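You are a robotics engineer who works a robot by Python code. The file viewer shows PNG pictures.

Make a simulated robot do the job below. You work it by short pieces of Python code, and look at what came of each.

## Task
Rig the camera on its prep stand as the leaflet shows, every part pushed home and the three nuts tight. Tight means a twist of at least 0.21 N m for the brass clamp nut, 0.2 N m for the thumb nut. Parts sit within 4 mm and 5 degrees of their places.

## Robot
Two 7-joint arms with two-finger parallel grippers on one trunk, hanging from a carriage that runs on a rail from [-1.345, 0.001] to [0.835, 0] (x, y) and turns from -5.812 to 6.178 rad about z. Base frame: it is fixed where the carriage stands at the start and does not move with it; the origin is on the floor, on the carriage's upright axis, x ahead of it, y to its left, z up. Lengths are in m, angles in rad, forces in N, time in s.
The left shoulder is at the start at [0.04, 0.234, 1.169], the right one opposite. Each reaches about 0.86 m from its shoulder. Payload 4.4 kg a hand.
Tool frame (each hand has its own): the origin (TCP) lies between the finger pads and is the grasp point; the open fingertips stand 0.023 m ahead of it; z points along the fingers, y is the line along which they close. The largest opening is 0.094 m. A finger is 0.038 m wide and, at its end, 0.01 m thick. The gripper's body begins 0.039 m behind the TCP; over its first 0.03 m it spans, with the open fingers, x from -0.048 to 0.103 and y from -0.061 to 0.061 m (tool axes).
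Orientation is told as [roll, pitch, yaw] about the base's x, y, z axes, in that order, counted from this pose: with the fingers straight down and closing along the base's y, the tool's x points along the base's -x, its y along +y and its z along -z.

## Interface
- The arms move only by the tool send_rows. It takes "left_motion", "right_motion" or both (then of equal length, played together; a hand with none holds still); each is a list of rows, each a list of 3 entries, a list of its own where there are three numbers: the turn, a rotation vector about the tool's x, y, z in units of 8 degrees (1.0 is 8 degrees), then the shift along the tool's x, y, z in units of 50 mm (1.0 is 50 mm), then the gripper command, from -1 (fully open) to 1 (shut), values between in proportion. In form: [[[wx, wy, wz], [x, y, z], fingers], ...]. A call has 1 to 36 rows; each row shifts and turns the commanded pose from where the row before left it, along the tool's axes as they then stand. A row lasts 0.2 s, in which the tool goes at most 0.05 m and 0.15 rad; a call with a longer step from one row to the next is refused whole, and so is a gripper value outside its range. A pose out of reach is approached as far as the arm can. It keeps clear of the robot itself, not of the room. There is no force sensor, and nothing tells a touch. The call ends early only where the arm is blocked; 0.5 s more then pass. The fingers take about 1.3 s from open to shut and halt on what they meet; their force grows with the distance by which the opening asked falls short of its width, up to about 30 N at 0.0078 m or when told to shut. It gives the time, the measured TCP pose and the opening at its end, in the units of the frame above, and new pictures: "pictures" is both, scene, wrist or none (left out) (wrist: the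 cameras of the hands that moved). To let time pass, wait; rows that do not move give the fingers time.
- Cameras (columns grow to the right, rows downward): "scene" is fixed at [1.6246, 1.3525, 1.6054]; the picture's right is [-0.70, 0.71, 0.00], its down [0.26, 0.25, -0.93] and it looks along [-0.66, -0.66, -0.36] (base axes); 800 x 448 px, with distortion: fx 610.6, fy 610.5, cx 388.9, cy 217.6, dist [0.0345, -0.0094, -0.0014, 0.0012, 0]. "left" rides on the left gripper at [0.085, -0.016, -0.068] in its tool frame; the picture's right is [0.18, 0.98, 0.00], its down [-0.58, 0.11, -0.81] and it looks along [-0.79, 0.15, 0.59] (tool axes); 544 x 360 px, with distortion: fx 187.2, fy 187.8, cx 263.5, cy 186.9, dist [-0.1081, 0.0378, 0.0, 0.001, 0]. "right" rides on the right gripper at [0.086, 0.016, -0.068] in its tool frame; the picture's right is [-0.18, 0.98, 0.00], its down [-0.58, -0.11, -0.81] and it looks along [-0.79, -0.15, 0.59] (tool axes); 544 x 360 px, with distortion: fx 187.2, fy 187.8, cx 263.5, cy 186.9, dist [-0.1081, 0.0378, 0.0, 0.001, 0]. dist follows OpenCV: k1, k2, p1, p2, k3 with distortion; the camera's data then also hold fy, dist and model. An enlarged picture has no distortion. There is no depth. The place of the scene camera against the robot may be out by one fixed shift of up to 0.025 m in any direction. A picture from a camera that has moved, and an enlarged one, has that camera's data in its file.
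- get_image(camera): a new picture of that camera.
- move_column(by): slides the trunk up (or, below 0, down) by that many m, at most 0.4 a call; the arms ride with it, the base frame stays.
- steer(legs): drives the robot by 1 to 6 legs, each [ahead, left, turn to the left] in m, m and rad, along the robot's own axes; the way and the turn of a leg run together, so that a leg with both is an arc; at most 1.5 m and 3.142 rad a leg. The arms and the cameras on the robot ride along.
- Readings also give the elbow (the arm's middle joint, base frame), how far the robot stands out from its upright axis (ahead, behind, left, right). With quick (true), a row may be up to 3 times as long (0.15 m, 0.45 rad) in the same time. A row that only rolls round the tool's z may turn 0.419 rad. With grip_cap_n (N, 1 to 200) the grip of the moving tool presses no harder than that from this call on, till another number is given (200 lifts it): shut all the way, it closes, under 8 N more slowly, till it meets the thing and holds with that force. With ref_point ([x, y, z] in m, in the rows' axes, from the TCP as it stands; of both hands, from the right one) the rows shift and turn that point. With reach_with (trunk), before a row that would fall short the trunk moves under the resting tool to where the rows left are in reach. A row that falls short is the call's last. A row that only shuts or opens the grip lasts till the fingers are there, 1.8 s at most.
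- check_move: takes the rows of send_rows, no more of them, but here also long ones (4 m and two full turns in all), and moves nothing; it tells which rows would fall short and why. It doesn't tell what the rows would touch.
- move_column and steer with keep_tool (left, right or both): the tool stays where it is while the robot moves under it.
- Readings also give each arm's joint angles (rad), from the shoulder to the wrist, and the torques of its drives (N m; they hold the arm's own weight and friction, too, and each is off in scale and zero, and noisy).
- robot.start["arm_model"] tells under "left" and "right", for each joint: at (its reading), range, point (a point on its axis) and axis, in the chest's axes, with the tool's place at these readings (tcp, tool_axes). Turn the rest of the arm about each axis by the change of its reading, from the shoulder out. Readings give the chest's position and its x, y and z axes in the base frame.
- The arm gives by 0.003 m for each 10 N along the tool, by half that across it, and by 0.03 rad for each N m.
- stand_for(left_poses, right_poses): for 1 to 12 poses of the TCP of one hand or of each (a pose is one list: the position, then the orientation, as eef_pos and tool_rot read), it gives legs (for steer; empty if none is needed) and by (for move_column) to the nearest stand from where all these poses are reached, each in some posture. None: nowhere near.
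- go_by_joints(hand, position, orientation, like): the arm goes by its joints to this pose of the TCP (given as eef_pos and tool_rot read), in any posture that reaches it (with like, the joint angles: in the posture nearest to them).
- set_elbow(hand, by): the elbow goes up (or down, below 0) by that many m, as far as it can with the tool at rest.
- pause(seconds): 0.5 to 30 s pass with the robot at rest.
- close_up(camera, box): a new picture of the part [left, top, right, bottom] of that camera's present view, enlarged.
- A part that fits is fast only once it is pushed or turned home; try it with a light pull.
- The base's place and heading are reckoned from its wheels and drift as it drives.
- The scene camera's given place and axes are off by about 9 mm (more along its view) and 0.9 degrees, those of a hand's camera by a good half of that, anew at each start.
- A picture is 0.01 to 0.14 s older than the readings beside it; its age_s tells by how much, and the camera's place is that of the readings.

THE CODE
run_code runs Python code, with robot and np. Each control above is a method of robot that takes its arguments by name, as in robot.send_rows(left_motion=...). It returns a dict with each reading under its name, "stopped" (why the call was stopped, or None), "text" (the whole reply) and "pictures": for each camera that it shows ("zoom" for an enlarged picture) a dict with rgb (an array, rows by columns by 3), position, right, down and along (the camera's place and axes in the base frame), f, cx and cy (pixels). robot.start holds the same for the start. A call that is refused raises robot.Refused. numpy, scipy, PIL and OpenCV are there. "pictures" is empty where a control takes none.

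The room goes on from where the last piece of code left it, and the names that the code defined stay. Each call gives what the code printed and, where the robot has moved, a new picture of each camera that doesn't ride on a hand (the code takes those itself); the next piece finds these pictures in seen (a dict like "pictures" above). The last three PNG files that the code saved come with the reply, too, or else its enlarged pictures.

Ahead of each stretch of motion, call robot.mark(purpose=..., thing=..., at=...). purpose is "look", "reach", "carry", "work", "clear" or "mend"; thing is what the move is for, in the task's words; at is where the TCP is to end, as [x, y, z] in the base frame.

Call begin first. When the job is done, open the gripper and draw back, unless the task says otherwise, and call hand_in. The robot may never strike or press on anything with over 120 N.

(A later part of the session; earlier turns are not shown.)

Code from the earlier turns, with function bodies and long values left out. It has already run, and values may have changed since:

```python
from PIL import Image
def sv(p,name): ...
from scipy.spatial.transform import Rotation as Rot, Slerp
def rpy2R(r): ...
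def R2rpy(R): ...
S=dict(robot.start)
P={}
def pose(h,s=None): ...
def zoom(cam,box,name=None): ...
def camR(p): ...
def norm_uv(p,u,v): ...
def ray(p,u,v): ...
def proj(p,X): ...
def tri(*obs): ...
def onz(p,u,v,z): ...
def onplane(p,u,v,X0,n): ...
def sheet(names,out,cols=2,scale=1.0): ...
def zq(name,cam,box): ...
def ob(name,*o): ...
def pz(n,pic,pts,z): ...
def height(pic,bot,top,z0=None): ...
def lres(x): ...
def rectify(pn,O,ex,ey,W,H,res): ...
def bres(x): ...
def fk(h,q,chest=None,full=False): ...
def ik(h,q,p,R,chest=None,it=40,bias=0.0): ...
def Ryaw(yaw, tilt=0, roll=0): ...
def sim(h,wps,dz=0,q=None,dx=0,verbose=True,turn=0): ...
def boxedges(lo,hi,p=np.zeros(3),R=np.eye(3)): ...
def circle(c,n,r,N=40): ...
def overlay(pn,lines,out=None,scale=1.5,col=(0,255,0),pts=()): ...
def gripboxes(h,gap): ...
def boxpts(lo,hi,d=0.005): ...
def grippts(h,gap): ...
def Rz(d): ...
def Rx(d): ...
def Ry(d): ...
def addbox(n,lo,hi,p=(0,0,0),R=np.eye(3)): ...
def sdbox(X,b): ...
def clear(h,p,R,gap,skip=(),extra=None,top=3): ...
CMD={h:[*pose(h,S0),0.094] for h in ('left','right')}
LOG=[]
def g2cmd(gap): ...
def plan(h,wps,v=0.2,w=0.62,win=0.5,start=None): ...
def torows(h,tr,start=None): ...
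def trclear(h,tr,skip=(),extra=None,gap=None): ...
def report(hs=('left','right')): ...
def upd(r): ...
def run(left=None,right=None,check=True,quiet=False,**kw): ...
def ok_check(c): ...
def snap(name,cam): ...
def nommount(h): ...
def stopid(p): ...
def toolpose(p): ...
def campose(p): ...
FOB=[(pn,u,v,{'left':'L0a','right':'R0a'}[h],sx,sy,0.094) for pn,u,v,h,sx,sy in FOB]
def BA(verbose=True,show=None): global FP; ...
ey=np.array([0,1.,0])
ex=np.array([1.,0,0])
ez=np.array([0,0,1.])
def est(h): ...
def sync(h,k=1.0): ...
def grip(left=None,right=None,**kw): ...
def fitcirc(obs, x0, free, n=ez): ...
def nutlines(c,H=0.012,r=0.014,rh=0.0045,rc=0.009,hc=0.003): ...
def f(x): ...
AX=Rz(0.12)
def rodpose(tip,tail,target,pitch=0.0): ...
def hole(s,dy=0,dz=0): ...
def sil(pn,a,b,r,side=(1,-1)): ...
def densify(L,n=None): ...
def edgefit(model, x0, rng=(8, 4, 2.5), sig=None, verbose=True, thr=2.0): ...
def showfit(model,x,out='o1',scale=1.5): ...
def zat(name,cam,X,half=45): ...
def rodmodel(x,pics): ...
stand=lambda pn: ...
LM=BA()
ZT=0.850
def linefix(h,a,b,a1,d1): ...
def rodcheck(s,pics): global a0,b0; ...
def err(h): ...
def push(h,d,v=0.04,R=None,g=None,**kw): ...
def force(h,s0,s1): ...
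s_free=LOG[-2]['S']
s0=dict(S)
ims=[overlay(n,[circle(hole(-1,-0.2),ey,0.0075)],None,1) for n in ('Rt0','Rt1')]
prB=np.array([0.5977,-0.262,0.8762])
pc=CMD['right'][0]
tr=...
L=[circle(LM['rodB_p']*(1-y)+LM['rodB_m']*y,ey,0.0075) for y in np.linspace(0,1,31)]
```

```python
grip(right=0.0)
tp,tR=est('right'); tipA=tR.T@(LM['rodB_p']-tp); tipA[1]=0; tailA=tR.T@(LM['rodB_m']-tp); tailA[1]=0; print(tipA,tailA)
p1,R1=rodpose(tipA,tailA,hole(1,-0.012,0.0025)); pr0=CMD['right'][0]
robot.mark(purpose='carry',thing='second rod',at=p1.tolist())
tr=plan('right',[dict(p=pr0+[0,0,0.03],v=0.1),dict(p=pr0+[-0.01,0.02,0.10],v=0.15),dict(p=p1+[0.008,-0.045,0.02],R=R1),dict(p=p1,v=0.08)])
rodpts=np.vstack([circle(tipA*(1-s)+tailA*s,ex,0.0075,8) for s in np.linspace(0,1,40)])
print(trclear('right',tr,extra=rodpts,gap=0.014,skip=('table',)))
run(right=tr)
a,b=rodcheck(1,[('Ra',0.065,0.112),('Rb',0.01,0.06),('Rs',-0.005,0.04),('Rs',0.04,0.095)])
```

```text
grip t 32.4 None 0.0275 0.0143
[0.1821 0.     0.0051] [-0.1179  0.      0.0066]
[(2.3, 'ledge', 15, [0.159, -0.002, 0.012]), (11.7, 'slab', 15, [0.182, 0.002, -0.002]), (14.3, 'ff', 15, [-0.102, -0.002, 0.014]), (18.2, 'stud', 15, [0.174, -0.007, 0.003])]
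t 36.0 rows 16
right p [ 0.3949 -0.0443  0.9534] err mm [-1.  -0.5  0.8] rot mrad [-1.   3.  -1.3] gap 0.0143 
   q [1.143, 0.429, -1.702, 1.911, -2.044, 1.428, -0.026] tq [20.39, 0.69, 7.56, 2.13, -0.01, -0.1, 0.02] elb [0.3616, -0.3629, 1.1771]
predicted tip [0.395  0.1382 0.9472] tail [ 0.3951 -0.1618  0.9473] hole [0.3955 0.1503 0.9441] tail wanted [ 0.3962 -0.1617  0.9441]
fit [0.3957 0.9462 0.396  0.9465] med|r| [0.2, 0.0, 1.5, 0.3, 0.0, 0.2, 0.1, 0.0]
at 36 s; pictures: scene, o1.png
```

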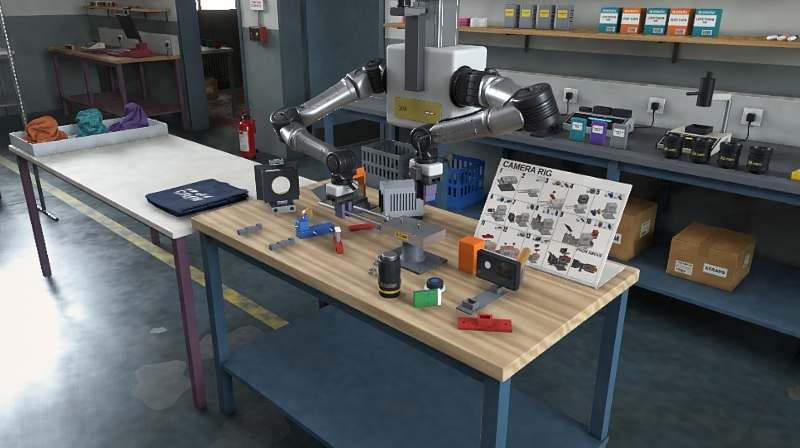

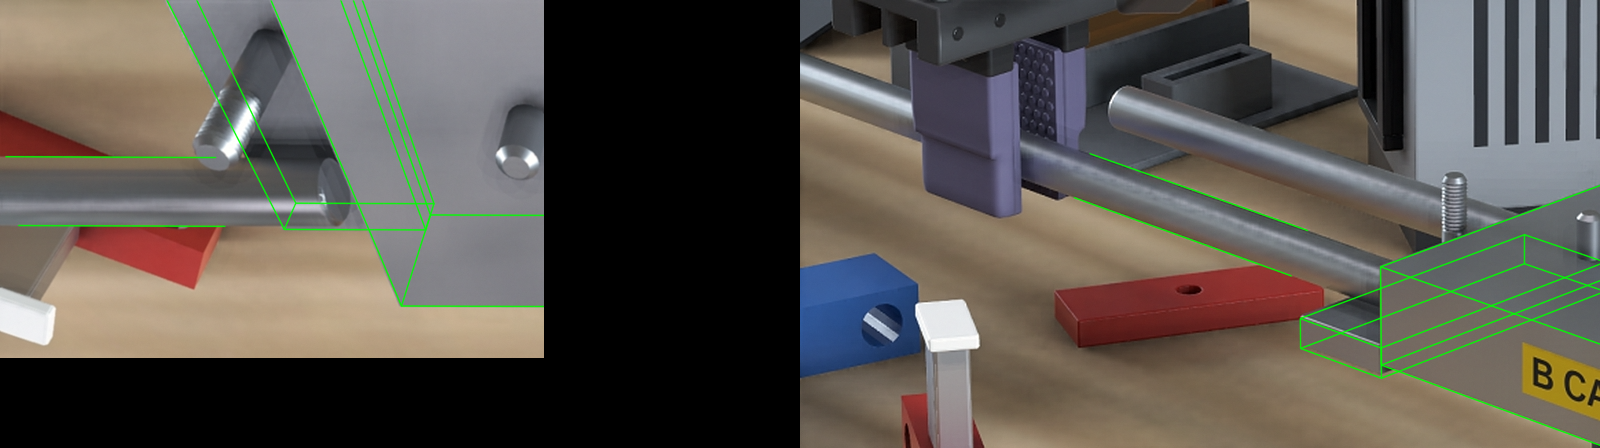

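```python
robot.mark(purpose='work',thing='second rod',at=[0.3958,0.068,0.949])
p1,R1=linefix('right',a,b,hole(1,-0.005,-0.0003),AX@ey)
e0=err('right')
run(right=plan('right',[dict(p=p1,R=R1,v=0.03),dict(p=p1+AX@ey*0.017,v=0.03)],win=0.2),quiet=True)
d=err('right')-e0; print(d,est('right')[0]); s0=dict(S)
if d[1]>-1.8:
    d=push('right',AX@ey*0.083,v=0.06); s0=dict(S)
    if d[1]>-2.5:
        push('right',AX@ey*0.011,v=0.03); print(force('right',s0,S))
zat('Rt1','scene',[0.366,-0.04,0.944],35)
overlay('Rt1',[circle(hole(s,-0.2),ey,0.0075) for s in (-1,1)],'o1',1.3)
```

```text
[ 0.3903 -1.0376  0.0547] [ 0.3955 -0.0209  0.9507]
push [-0.2 83.   0. ] lag change [ 1.  -0.5 -0. ] pos [0.3963 0.0616 0.9506] gap 0.0143 tq [19.72, -2.34, 6.72, 1.8, 0.05, 0.04, -0.03]
push [-0. 11.  0.] lag change [ 0.2 -5.  -0.1] pos [0.3965 0.0676 0.9506] gap 0.0143 tq [19.33, -6.85, 8.48, 2.29, -0.18, -1.87, 0.13]
[ 1.3 11.2 -2.2  0.1  0.  -0.1]
at 41 s; pictures: scene, o1.png
```

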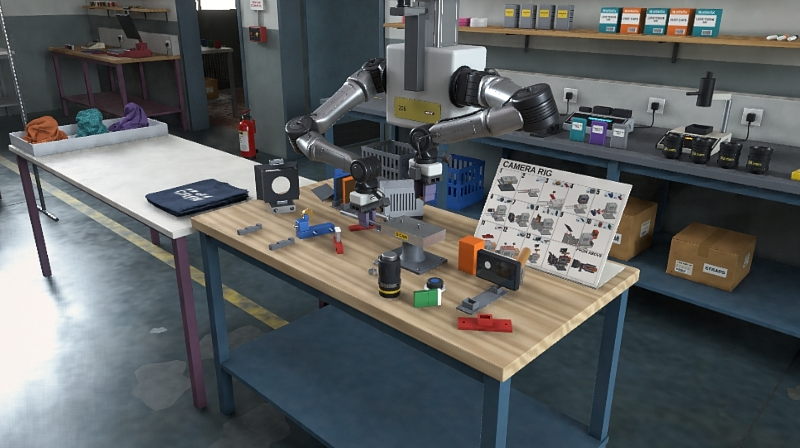

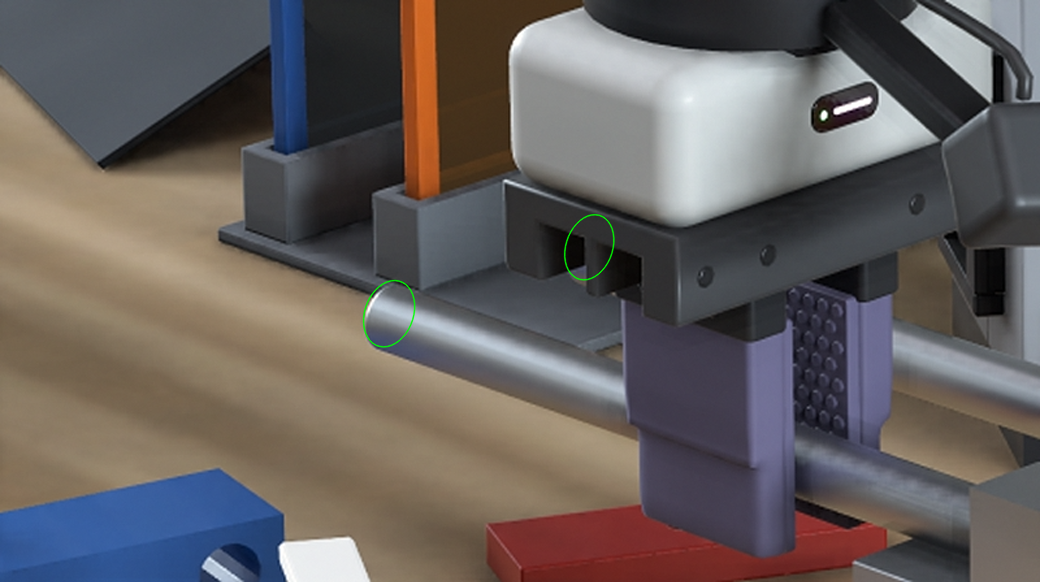

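```python
addbox('rodB',[-0.0075,-0.2,-0.0075],[0.0075,0,0.0075],hole(1),AX)
addbox('body',[0,0,0],[0.14,0.0966,0.1223],[0.1906,-0.0564,ZT],Rz(144.6)); addbox('body_v',[-0.012,0.02,0.03],[0.152,0.077,0.142],[0.1906,-0.0564,ZT],Rz(144.6))
addbox('ff',[-0.002,-0.037,0],[0.13,0.002,0.026],[0.3765,-0.1111,ZT],Rz(-15)); addbox('ff2',[0.07,-0.037,0],[0.14,0.002,0.08],[0.3765,-0.1111,ZT],Rz(-15))
robot.mark(purpose='clear',thing='second rod',at=[0.396,0.06,1.0])
pc=CMD['right'][0]-AX@ey*0.006
run(right=plan('right',[dict(p=pc,v=0.04),dict(g=0.036,T=0.5),dict(T=0.3)],win=0.1),quiet=True); sync('right',0.7)
BAR=np.array([0.2915,-0.0672,ZT]); bang=-27.4; bd=Rz(bang)@ex
pb=BAR-0.02*bd+[0,0,0.005+0.023]; Rb=Ryaw(bang); print(clear('right',pb,Rb,0.05,top=5))
pc=CMD['right'][0]
tr=plan('right',[dict(p=pc+[0,-0.005,0.05],v=0.12),dict(p=[0.31,-0.04,1.015],R=Ryaw(-45)),dict(p=pb+[0,0,0.10],R=Rb,g=0.05,v=0.15),dict(p=pb+[0,0,0.05],v=0.1)])
print(trclear('right',tr)); sim('right',[(t[0],t[1]) for t in tr[::5]+tr[-1:]])
robot.mark(purpose='reach',thing='red clamp bar',at=pb.tolist())
if trclear('right',tr)[0][0]>6:
    run(right=tr); snap('R7','right'); zat('R7a','right',BAR+[0,0,0.01],75)
    overlay('R7a',boxedges([-0.044,-0.015,0],[0.044,0.015,0.01],BAR,Rz(bang))+[circle(BAR+[0,0,0.01],ez,0.0045)],'o1',2)
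```

```text
sync right [-0.2 -0.7  0.1] [-2.5  5.3  2.4]
[(5.5, 'table', [-0.019, 0.025, 0.023]), (9.0, 'rodA', [-0.026, 0.049, -0.073]), (26.8, 'body_v', [0.045, -0.045, -0.125]), (29.9, 'body', [0.108, -0.002, -0.09]), (65.3, 'rodB', [-0.049, 0.017, -0.073])]
[(10.3, 'rodB', 0, [0.019, 0.018, 0.018]), (15.8, 'rodA', 11, [-0.019, 0.034, 0.023]), (28.8, 'ledge', 0, [0.019, 0.021, 0.018]), (32.8, 'body', 15, [0.108, -0.002, -0.058])]
[0.396 0.067 0.955] [ 1.13  0.13 -1.68  1.69 -2.02  1.47  0.03] elbow [ 0.38 -0.25  1.17] err 0.0000
[0.36  0.02  1.006] [ 1.24  0.26 -1.71  1.98 -1.95  1.5  -0.15] elbow [ 0.39 -0.3   1.2 ] err 0.0000
[ 0.292 -0.049  0.996] [ 1.27  0.42 -1.87  2.27 -2.06  1.44 -0.59] elbow [ 0.38 -0.36  1.21] err 0.0000
[ 0.274 -0.058  0.928] [ 1.15  0.42 -1.98  2.19 -2.23  1.37 -0.74] elbow [ 0.36 -0.36  1.17] err 0.0000
[ 0.274 -0.058  0.928] [ 1.15  0.42 -1.98  2.19 -2.23  1.37 -0.74] elbow [ 0.36 -0.36  1.17] err 0.0000
t 46.4 rows 16
right p [ 0.2724 -0.0582  0.9259] err mm [-1.3 -0.2 -2.1] rot mrad [-0.1 -4.5 -1.8] gap 0.0497 
   q [1.154, 0.429, -1.958, 2.211, -2.225, 1.389, -0.74] tq [16.74, 0.4, 5.8, 3.45, -0.01, -0.09, 0.11] elb [0.3562, -0.3644, 1.1666]
at 46 s; pictures: scene, R7.png, o1.png
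```

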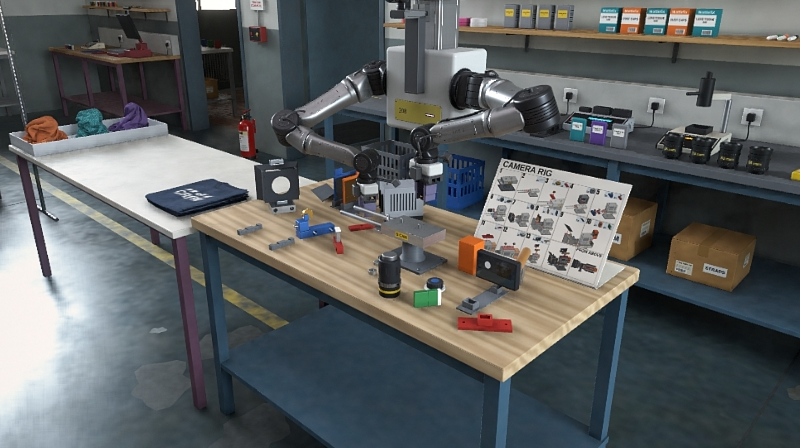

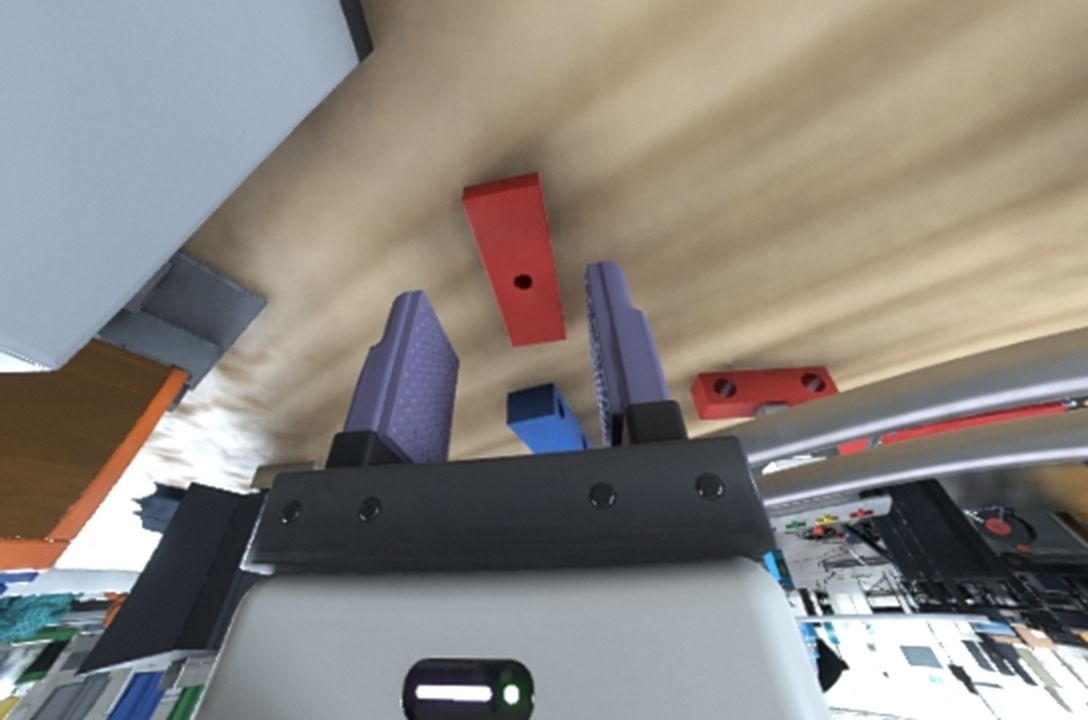

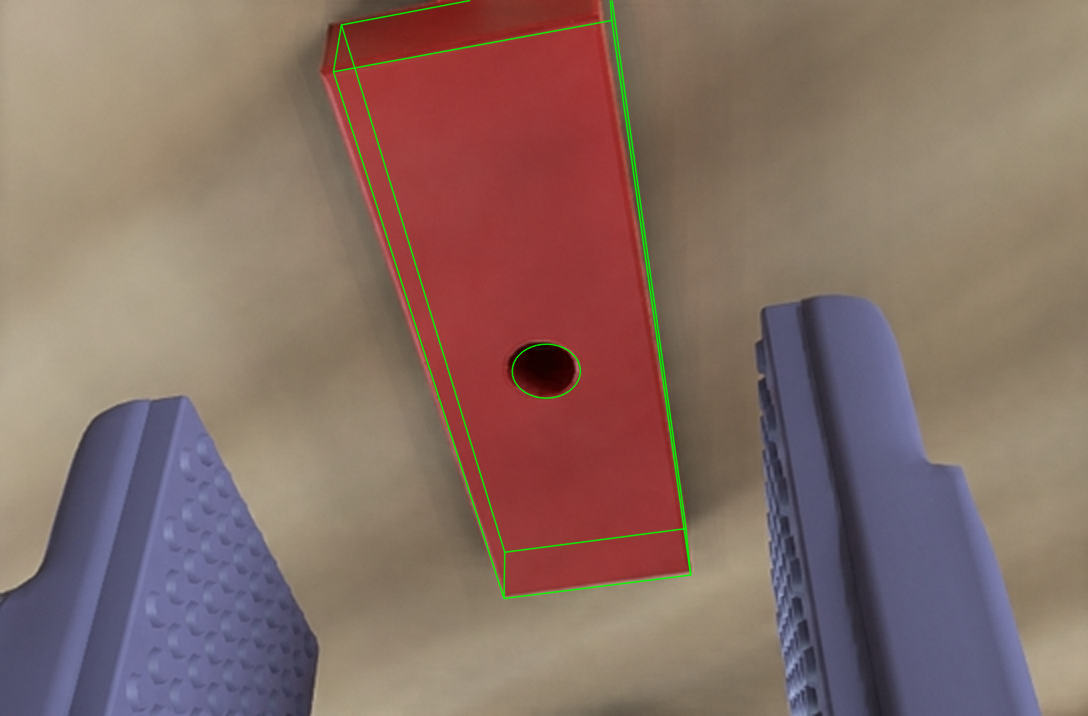

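```python
ob('barhole',('R7a',543/2,369/2))
zq('R7b','right',[325,165,435,235]); zq('R7c','right',[225,170,315,230]); zq('R7d','right',[0,0,200,200])
sync('right',0.6)
run(right=plan('right',[dict(p=pb+[0,0,0.0005],R=Ryaw(bang+0.4),g=0.044,v=0.08)])); sync('right',0)
grip(right=0.0)
zq('R8a','right',[215,140,305,215]); sheet(['R7b','R7c','R7d','R8a'],'sh1')
```

```text
sync right [-1.   0.1 -1.6] [-0.1 -4.9 -2.2]
t 47.8 rows 6
right p [ 0.2742 -0.0582  0.878 ] err mm [ 0.5 -0.2 -0.5] rot mrad [-0.9 -4.   4.2] gap 0.0451 
   q [1.084, 0.417, -2.005, 2.101, -2.302, 1.318, -0.789] tq [16.49, 0.78, 5.83, 3.33, -0.04, 0.05, 0.05] elb [0.3479, -0.36, 1.142]
sync right [ 0.   0.  -0.5] [-1.6 -3.4  5.3]
grip t 48.8 None 0.0275 0.029
at 49 s; pictures: scene, sh1.png
```

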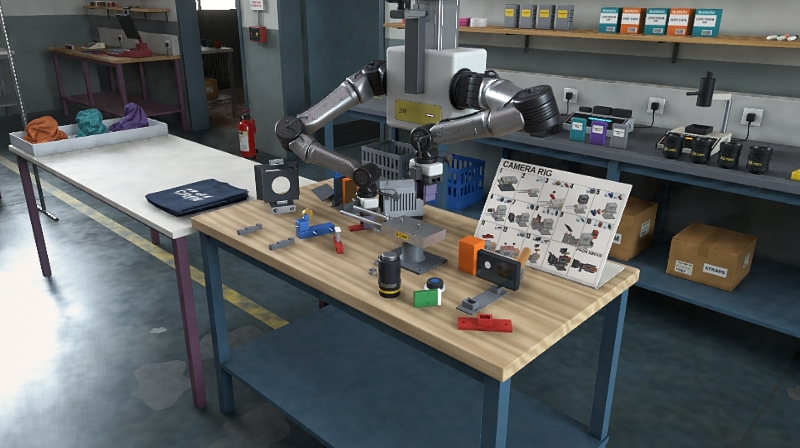

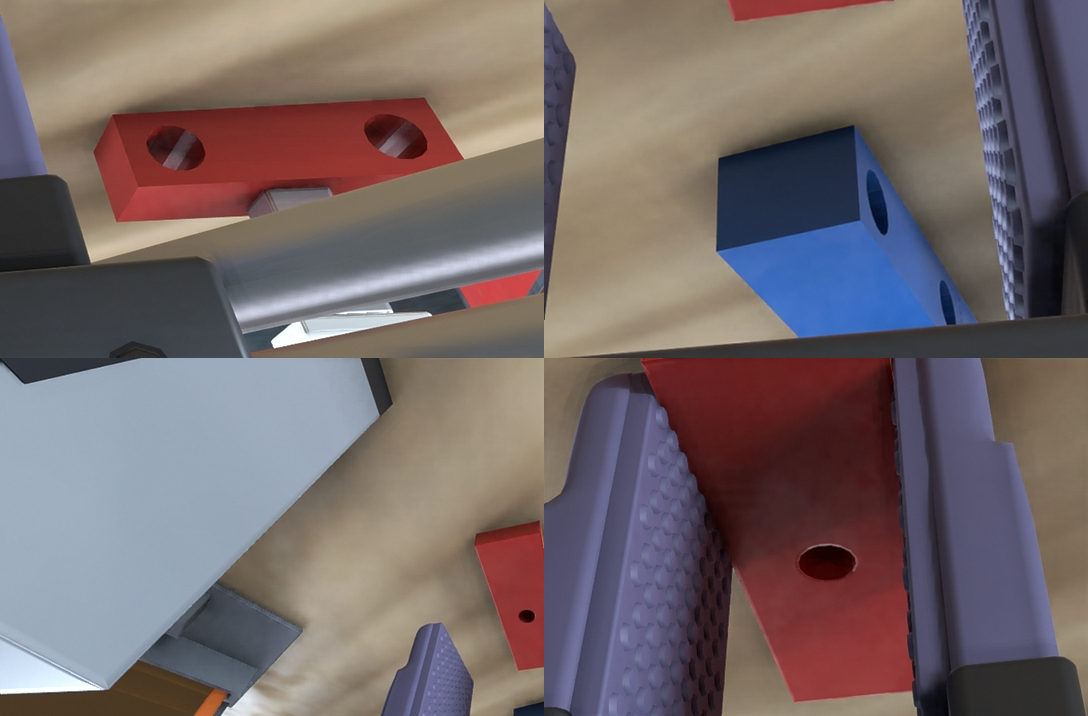

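```python
def intool(pn,X):
    tp,tR=toolpose(pn); return tR.T@(np.array(X)-tp)
hb=intool('R8a',onz('R8a',828-544,562-358,ZT+0.010)); print('hole in tool',hb)
hb[1]=0
STUD=np.array([0.3653,0.1329,0.9733])
Rp=Ryaw(0.12); p1=STUD+[0,0,0.010+0.004]-Rp@hb; pr0=CMD['right'][0]
barpts=boxpts([-0.044,-0.015,0],[0.044,0.015,0.01])+hb
tr=plan('right',[dict(p=pr0+[-0.003,0,0.05],v=0.12),dict(p=pr0+[-0.003,0.0,0.135],v=0.18),dict(p=p1+[-0.01,-0.03,0.018],R=Rp),dict(p=p1,v=0.08)])
tl=plan('left',[dict(p=[0.335,0.30,1.075],v=0.1)])
print(trclear('right',tr,extra=barpts,gap=0.029,skip=('table',)))
robot.mark(purpose='carry',thing='red clamp bar',at=p1.tolist())
run(left=tl,right=tr); sync('right',0)
zat('Sb1','scene',STUD,30); zat('Lb1','left',STUD,45); zat('Rb1','right',STUD,60)
tp,tR=est('right'); print('hole at',tp+tR@hb,'stud',STUD)
def barlines(c,R): return boxedges([-0.044,-0.015,0],[0.044,0.015,0.01],c,R)+[circle(c,ez,0.0045)]
m=lambda x:[(pn,L) for pn in ('Sb1','Lb1','Rb1') for L in barlines(tp+tR@hb,tR)+[circle(STUD-[0,0,0.0015],ez,0.004)]]
showfit(m,None,scale=1.2)
```

```text
hole in tool [-0.0207  0.0001  0.0182]
[(-2.7, 'stud', 13, [-0.021, 0.0, 0.028]), (9.5, 'rodA', 0, [-0.026, 0.049, -0.068]), (15.4, 'slab', 13, [-0.065, 0.015, 0.028]), (25.7, 'rodB', 13, [-0.055, -0.015, 0.028])]
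t 51.9 rows 14
left p [0.3341 0.2983 1.0742] err mm [-0.9 -1.7 -0.8] rot mrad [ 3.2 -4.6 -2.5] gap 0.0275 
   q [1.763, 1.223, -2.101, 2.412, 1.342, -1.292, 1.026] tq [10.08, -1.72, 5.7, 1.42, 0.05, 0.01, 0.29] elb [0.1948, 0.5771, 1.3346]
right p [0.3454 0.1329 1.0048] err mm [ 0.8  0.  -0.7] rot mrad [ 1.   4.  -3.1] gap 0.029 
   q [1.325, -0.049, -1.778, 1.74, -1.847, 1.424, -1.309] tq [20.32, -0.34, 8.19, 0.4, -0.05, -0.02, -0.03] elb [0.3986, -0.189, 1.2237]
sync right [ 0.5 -0.1 -0. ] [ 0.8  3.6 -2.8]
hole at [0.3657 0.1328 0.9872] stud [0.3653 0.1329 0.9733]
at 52 s; pictures: scene, o1.png
```

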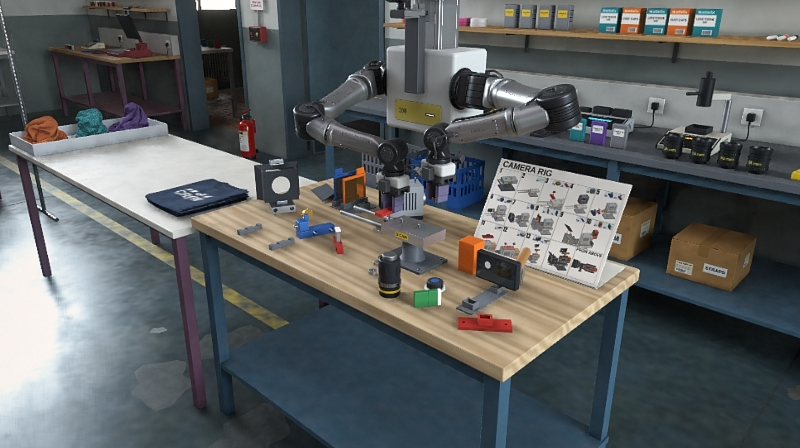

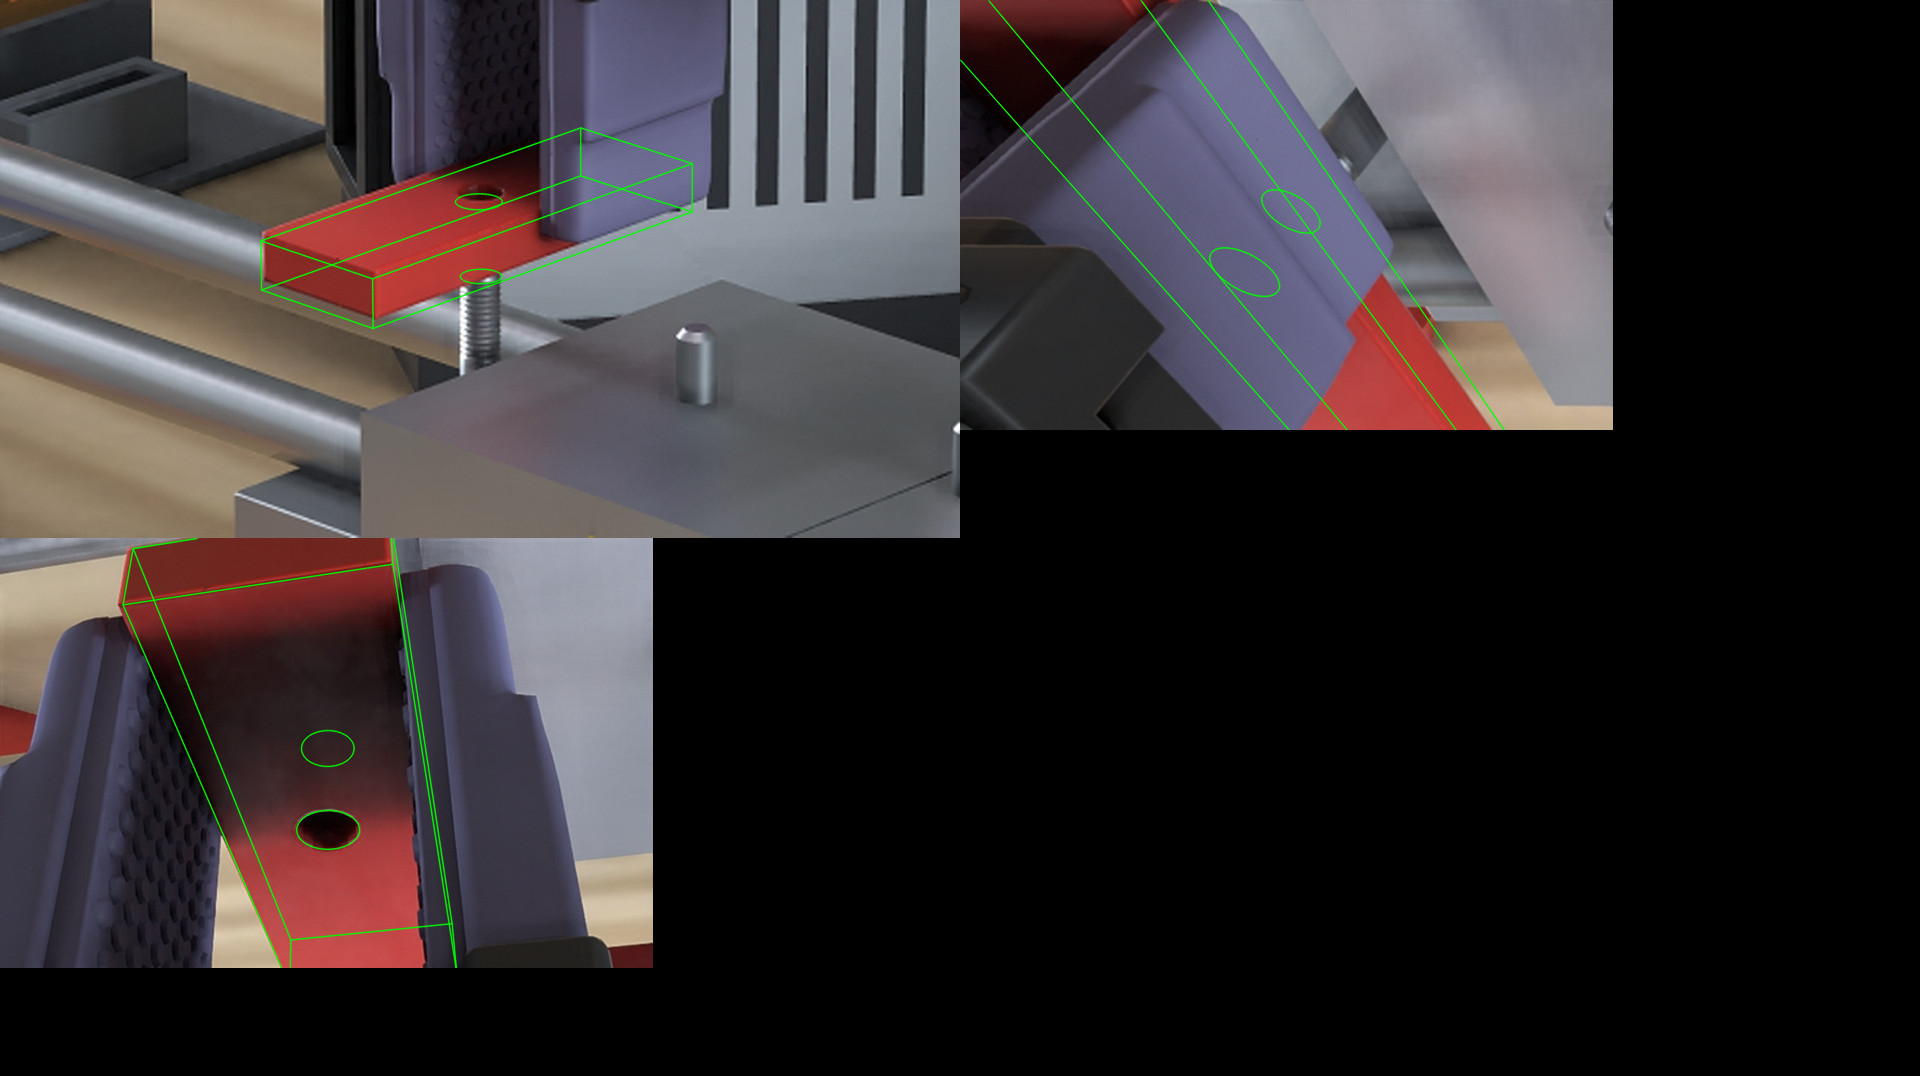

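```python
def seg(c,R,a,b): return np.array([c+R@np.array(a),c+R@np.array(b)])
def barm(x):
    c=x[:3]; R=Rot.from_rotvec([0,x[3],0]).as_matrix()@tR; A=0.044; B=0.015; o=[]
    for a,b in (((-A,-B,0),(-A,B,0)),((-A,-B,.01),(-A,B,.01)),((-A,-B,0),(-A,-B,.01)),((-A,B,0),(-A,B,.01)),((-A,-B,0),(0,-B,0)),((-A,B,.01),(-0.015,B,.01)),((-A,B,0),(-0.005,B,0))): o.append(('Sb1',seg(c,R,a,b)))
    o.append(('Sb1',circle(c,ez,0.0047,24)))
    o.append(('Lb1',seg(c,R,(-0.005,B,.01),(-0.035,B,.01))))
    o.append(('Rb1',circle(c,ez,0.0047,24))); o.append(('Rb1',seg(c,R,(A,-B,0),(A,B,0))))
    return o
x=edgefit(barm,np.r_[tp+tR@hb+[0,0,0.0013],0],rng=(6,3,2)); showfit(barm,x,scale=1.2)
```

```text
fit [0.3643 0.1319 0.9886 0.0045] med|r| [1.3, 0.2, 0.5, 0.3, 0.5, 0.0, 0.3, 0.3, 0.7, 1.2, 0.2]
at 52 s; pictures: o1.png
```

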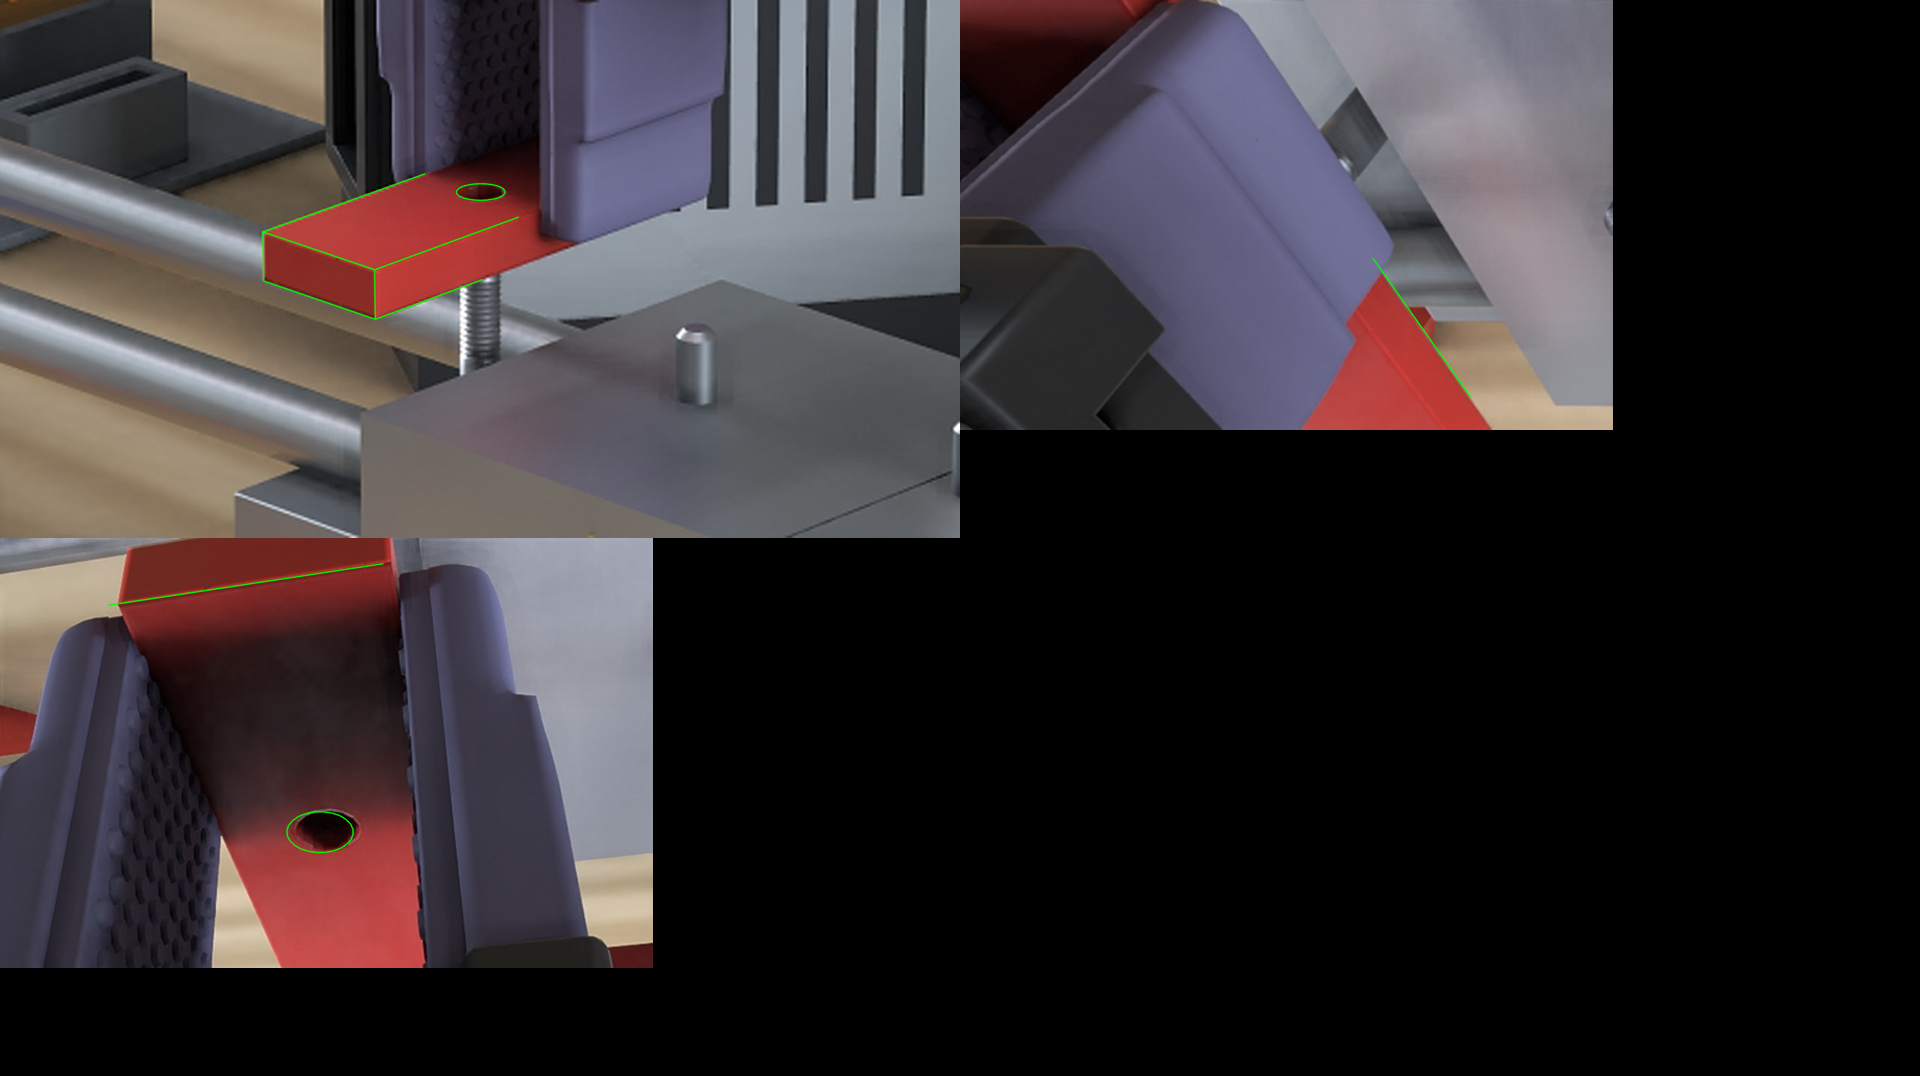

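```python
L=[]
for lo,hi in gripboxes('right',0.029+0.002)[:2]: L+=boxedges(lo,hi,tp,tR)
overlay('Sb1',L,'o1',1.5)
print(pose('right')[0],fk('right',S['right_joint angles'])[0],tp)
for l in LOG[::3]:
    s=l['S']; ch=(np.array(s['chest position']),np.array(s['chest axes']).T)
    print([np.round((fk(h,s[h+'_joint angles'],ch)[0]-s[h+'_eef_pos'])*1000,1) for h in ('left','right')],s['chest position'])
robot.mark(purpose='carry',thing='red clamp bar',at=[0.345,0.133,0.987])
s0=dict(S); push('right',[0.0004,0.0004,-0.0115],v=0.025); print(force('right',s0,S)); zat('Sb2','scene',STUD,30); sv(P['Sb2'],'o2.png')
```

```text
[0.3454 0.1329 1.0048] [0.3443 0.132  1.0054] [0.3451 0.1328 1.0054]
[array([ 0.5, -1. , -1.2]), array([ 1.3, -2.6, -0.9])] [0.0011, -0.0009, 1.319]
[array([-0.7, -0.2,  1.3]), array([-0.7, -0.5,  0.6])] [-0.001, 0.0007, 1.3196]
[array([0.1, 0.6, 0. ]), array([-2. , -0.2,  0.3])] [-0.0002, -0.0004, 1.3252]
[array([ 0.1,  0.7, -0.1]), array([-0.9, -1. , -1.1])] [-0.0004, -0.0004, 1.3252]
[array([-0.2,  0.3,  2. ]), array([ 0.5, -1.3,  0.8])] [0.0003, -0.0004, 1.3263]
[array([-0.8,  0.4,  1.3]), array([ 0.3,  0.3, -0.8])] [-0.0007, -0.0001, 1.3271]
[array([-0.1,  0.2,  0.1]), array([-1. ,  0.3,  0.7])] [-0.0002, -0.0023, 1.3269]
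[array([-0.7, -0.3, -1.3]), array([-0.2, -1.1, -0.6])] [0.0, -0.0006, 1.319]
push [  0.4   0.4 -11.5] lag change [ 0.2 -1.   0.2] pos [0.3458 0.1322 0.9942] gap 0.029 tq [20.56, -2.97, 8.09, 0.88, 0.06, -0.08, 0.07]
[-2.3  2.8  0.3 -0.4 -0.2 -0.1]
at 53 s; pictures: scene, o1.png, o2.png
```

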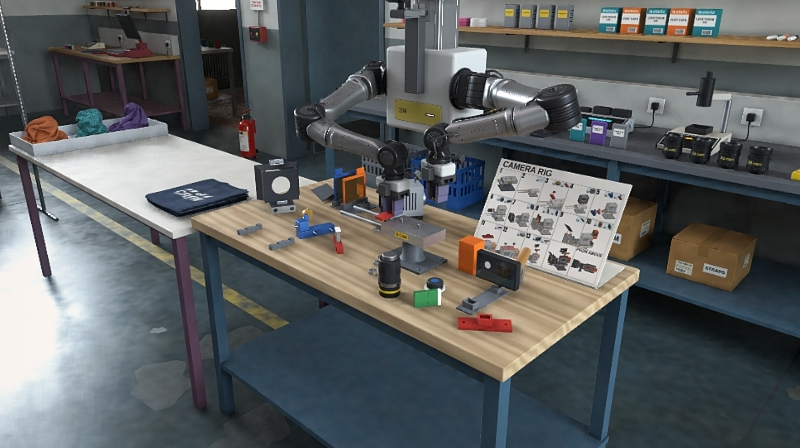

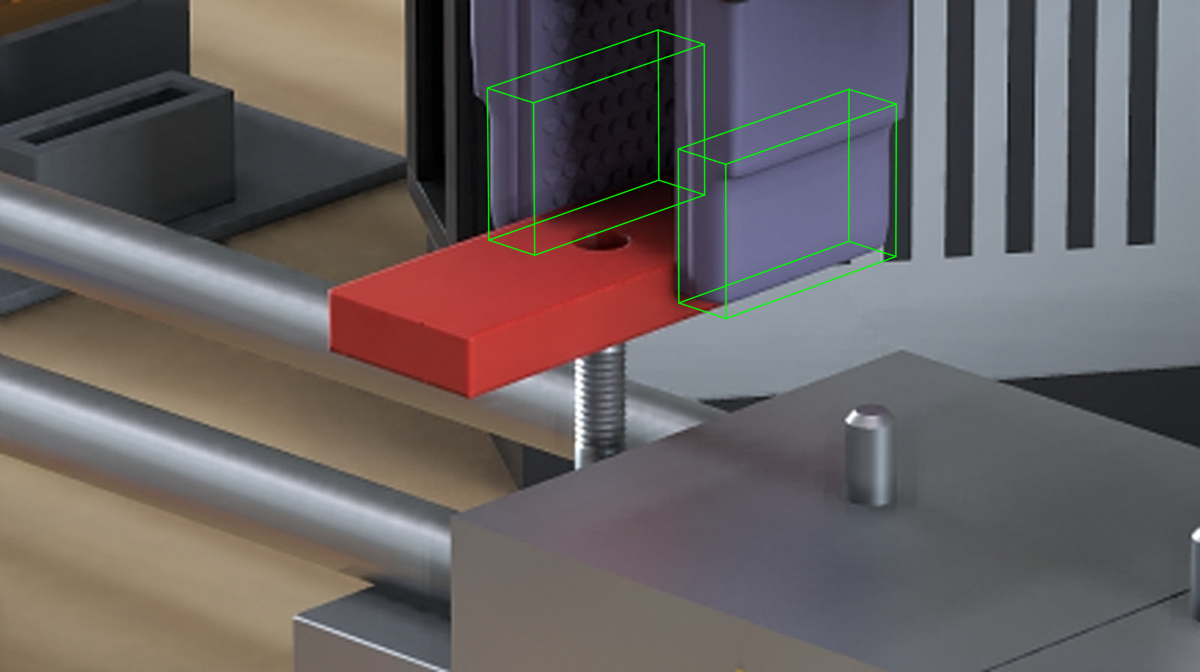

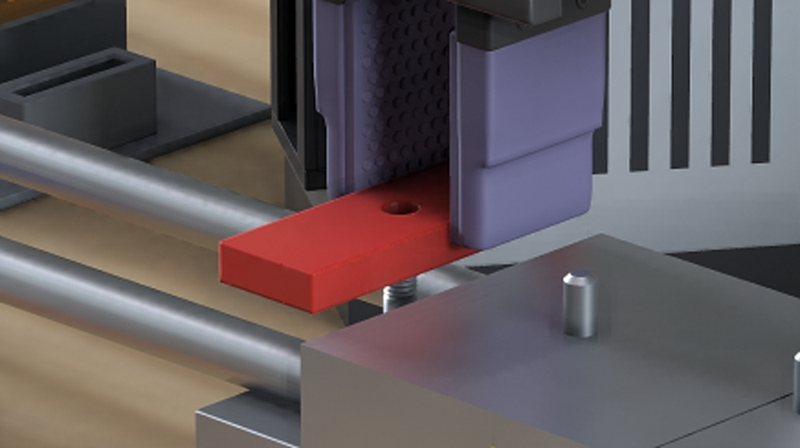

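```python
FOB+=[('Sb1',682/1.5,294/1.5,'Rb1',-1,1,0.029)]
ob('barh_b',('Sb1',481/1.2,192/1.2),('Rb1',328/1.2,(829-538)/1.2))
push('right',[0,-0.0002,-0.0085],v=0.03)
robot.mark(purpose='clear',thing='red clamp bar',at=[0.30,0.0,1.08])
grip(right=0.042)
zat('Sb2','scene',STUD,30); sv(P['Sb2'],'o2.png')
```

```text
push [ 0.  -0.2 -8.5] lag change [-0.2  0.1 -1. ] pos [0.3455 0.1321 0.9847] gap 0.029 tq [19.62, -2.14, 8.51, 1.11, 0.12, 0.05, 0.06]
grip t 54.9 None 0.0275 0.042
at 55 s; pictures: scene, o2.png
```

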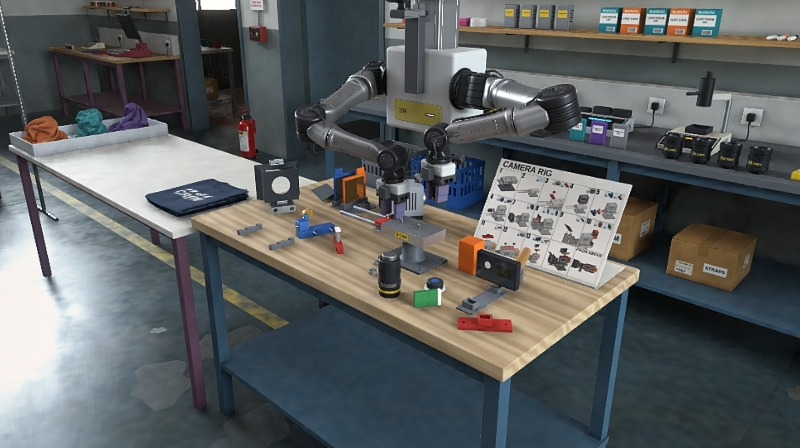

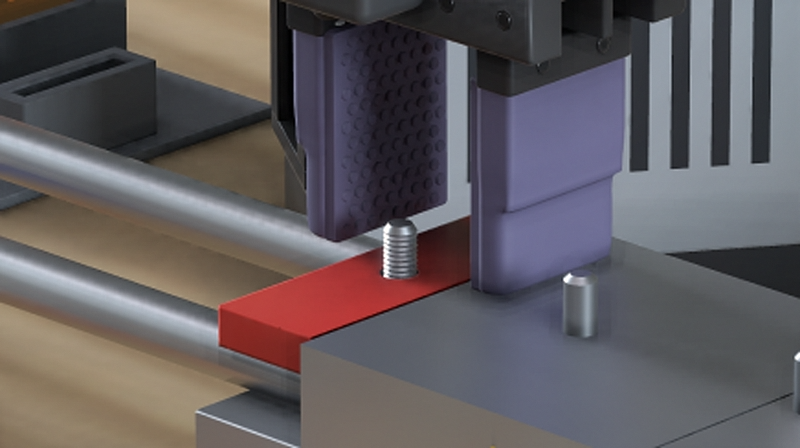

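```python
from scipy.spatial import cKDTree
print('chest corner',onplane('SLh',560,428,[0.094,0,0],ex),onplane('SLh',140,318,[0.094,0,0],ex))
BC=np.array([0.1906,-0.0564,ZT])+Rz(144.6)@np.array([0.07,0.0483,0]); print(BC)
for uv in ((275,95),(528,81)):
    X=onz('Scam2',*uv,ZT+0.1223); print(Rz(-144.6)@(X-BC))
for uv in ((275,48),(528,33)):
    X=onplane('Scam2',*uv,BC,Rz(144.6)@ey); print(Rz(-144.6)@(X-BC))
def studgrasp(stud,az,tilt,inw=0.007,clr=0.002):
    # stud: foot of stud on top face; az: azimuth of tool x
    R=Ryaw(az-180,tilt); sg=-np.sign(tilt) if tilt else 1; low=np.array([0.019*sg,0,0.023])
    hx=Rz(az)@ex
    return np.array(stud)+[0,0,clr]+hx*sg*inw-R@low,R
def handdist(pl,Rl,pr,Rr,gap=0.03):
    A=grippts('left',gap)@Rl.T+pl; B=grippts('right',gap)@Rr.T+pr
    return cKDTree(A[::2]).query(B[::2])[0].min()
res=[]
for aR in (-30,-45,-60,-90):
  for aL in (-45,0,45,90):
    for tR_,tL_ in ((-20,-20),(-25,-25),(-30,-30),(-25,25),(25,-25)):
        pr,Rr=studgrasp([0.051,0,0],aR,tR_); pl,Rl=studgrasp([-0.051,0,0],180+aL,tL_)
        res.append((round(handdist(pl,Rl,pr,Rr)*1000),aR,aL,tR_,tL_))
print(sorted(res)[::-1][:45])
```

```text
chest corner [0.094  0.1475 1.0191] [ 0.094  -0.1368  1.0185]
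[ 0.1056 -0.0552  0.85  ]
[-0.0524 -0.0014  0.1223]
[ 0.0503 -0.0021  0.1223]
[-0.052   0.      0.1413]
[ 0.0505 -0.      0.1417]
[(46, -30, 0, -30, -30), (46, -45, 0, -30, -30), (46, -60, 0, -30, -30), (43, -30, 0, -25, -25), (43, -45, 0, -25, -25), (37, -30, -45, -30, -30), (36, -30, 45, -30, -30), (35, -60, -45, -30, -30), (35, -90, 0, -30, -30), (34, -45, 45, -30, -30), (34, -45, -45, -30, -30), (34, -60, 0, -25, -25), (34, -60, -45, -25, -25), (33, -30, 45, -25, -25), (33, -30, -45, -25, -25), (33, -90, -45, -30, -30), (32, -30, 90, -30, -30), (32, -30, 0, -20, -20), (32, -60, 45, -30, -30), (31, -45, -45, -25, -25), (30, -30, -45, -20, -20), (29, -30, 45, -20, -20), (29, -45, 45, -25, -25), (29, -45, 0, -20, -20), (29, -45, -45, -20, -20), (28, -90, 0, 25, -25), (27, -90, 0, -25, -25), (26, -30, 90, -25, 25), (25, -30, 90, -25, -25), (25, -45, 90, -25, 25), (25, -60, 45, -25, -25), (25, -90, 45, 25, -25), (25, -90, -45, -25, -25), (23, -45, 90, -30, -30), (23, -60, 0, -20, -20), (23, -60, -45, -20, -20), (23, -90, 45, -30, -30), (20, -90, 0, -20, -20), (19, -30, 90, -20, -20), (19, -45, 90, -25, -25), (19, -45, 45, -20, -20), (19, -60, 90, -25, 25), (19, -90, 45, -25, -25), (19, -90, -45, 25, -25), (19, -90, -45, -20, -20)]
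at 55 s; pictures: none, as the robot has not moved
```

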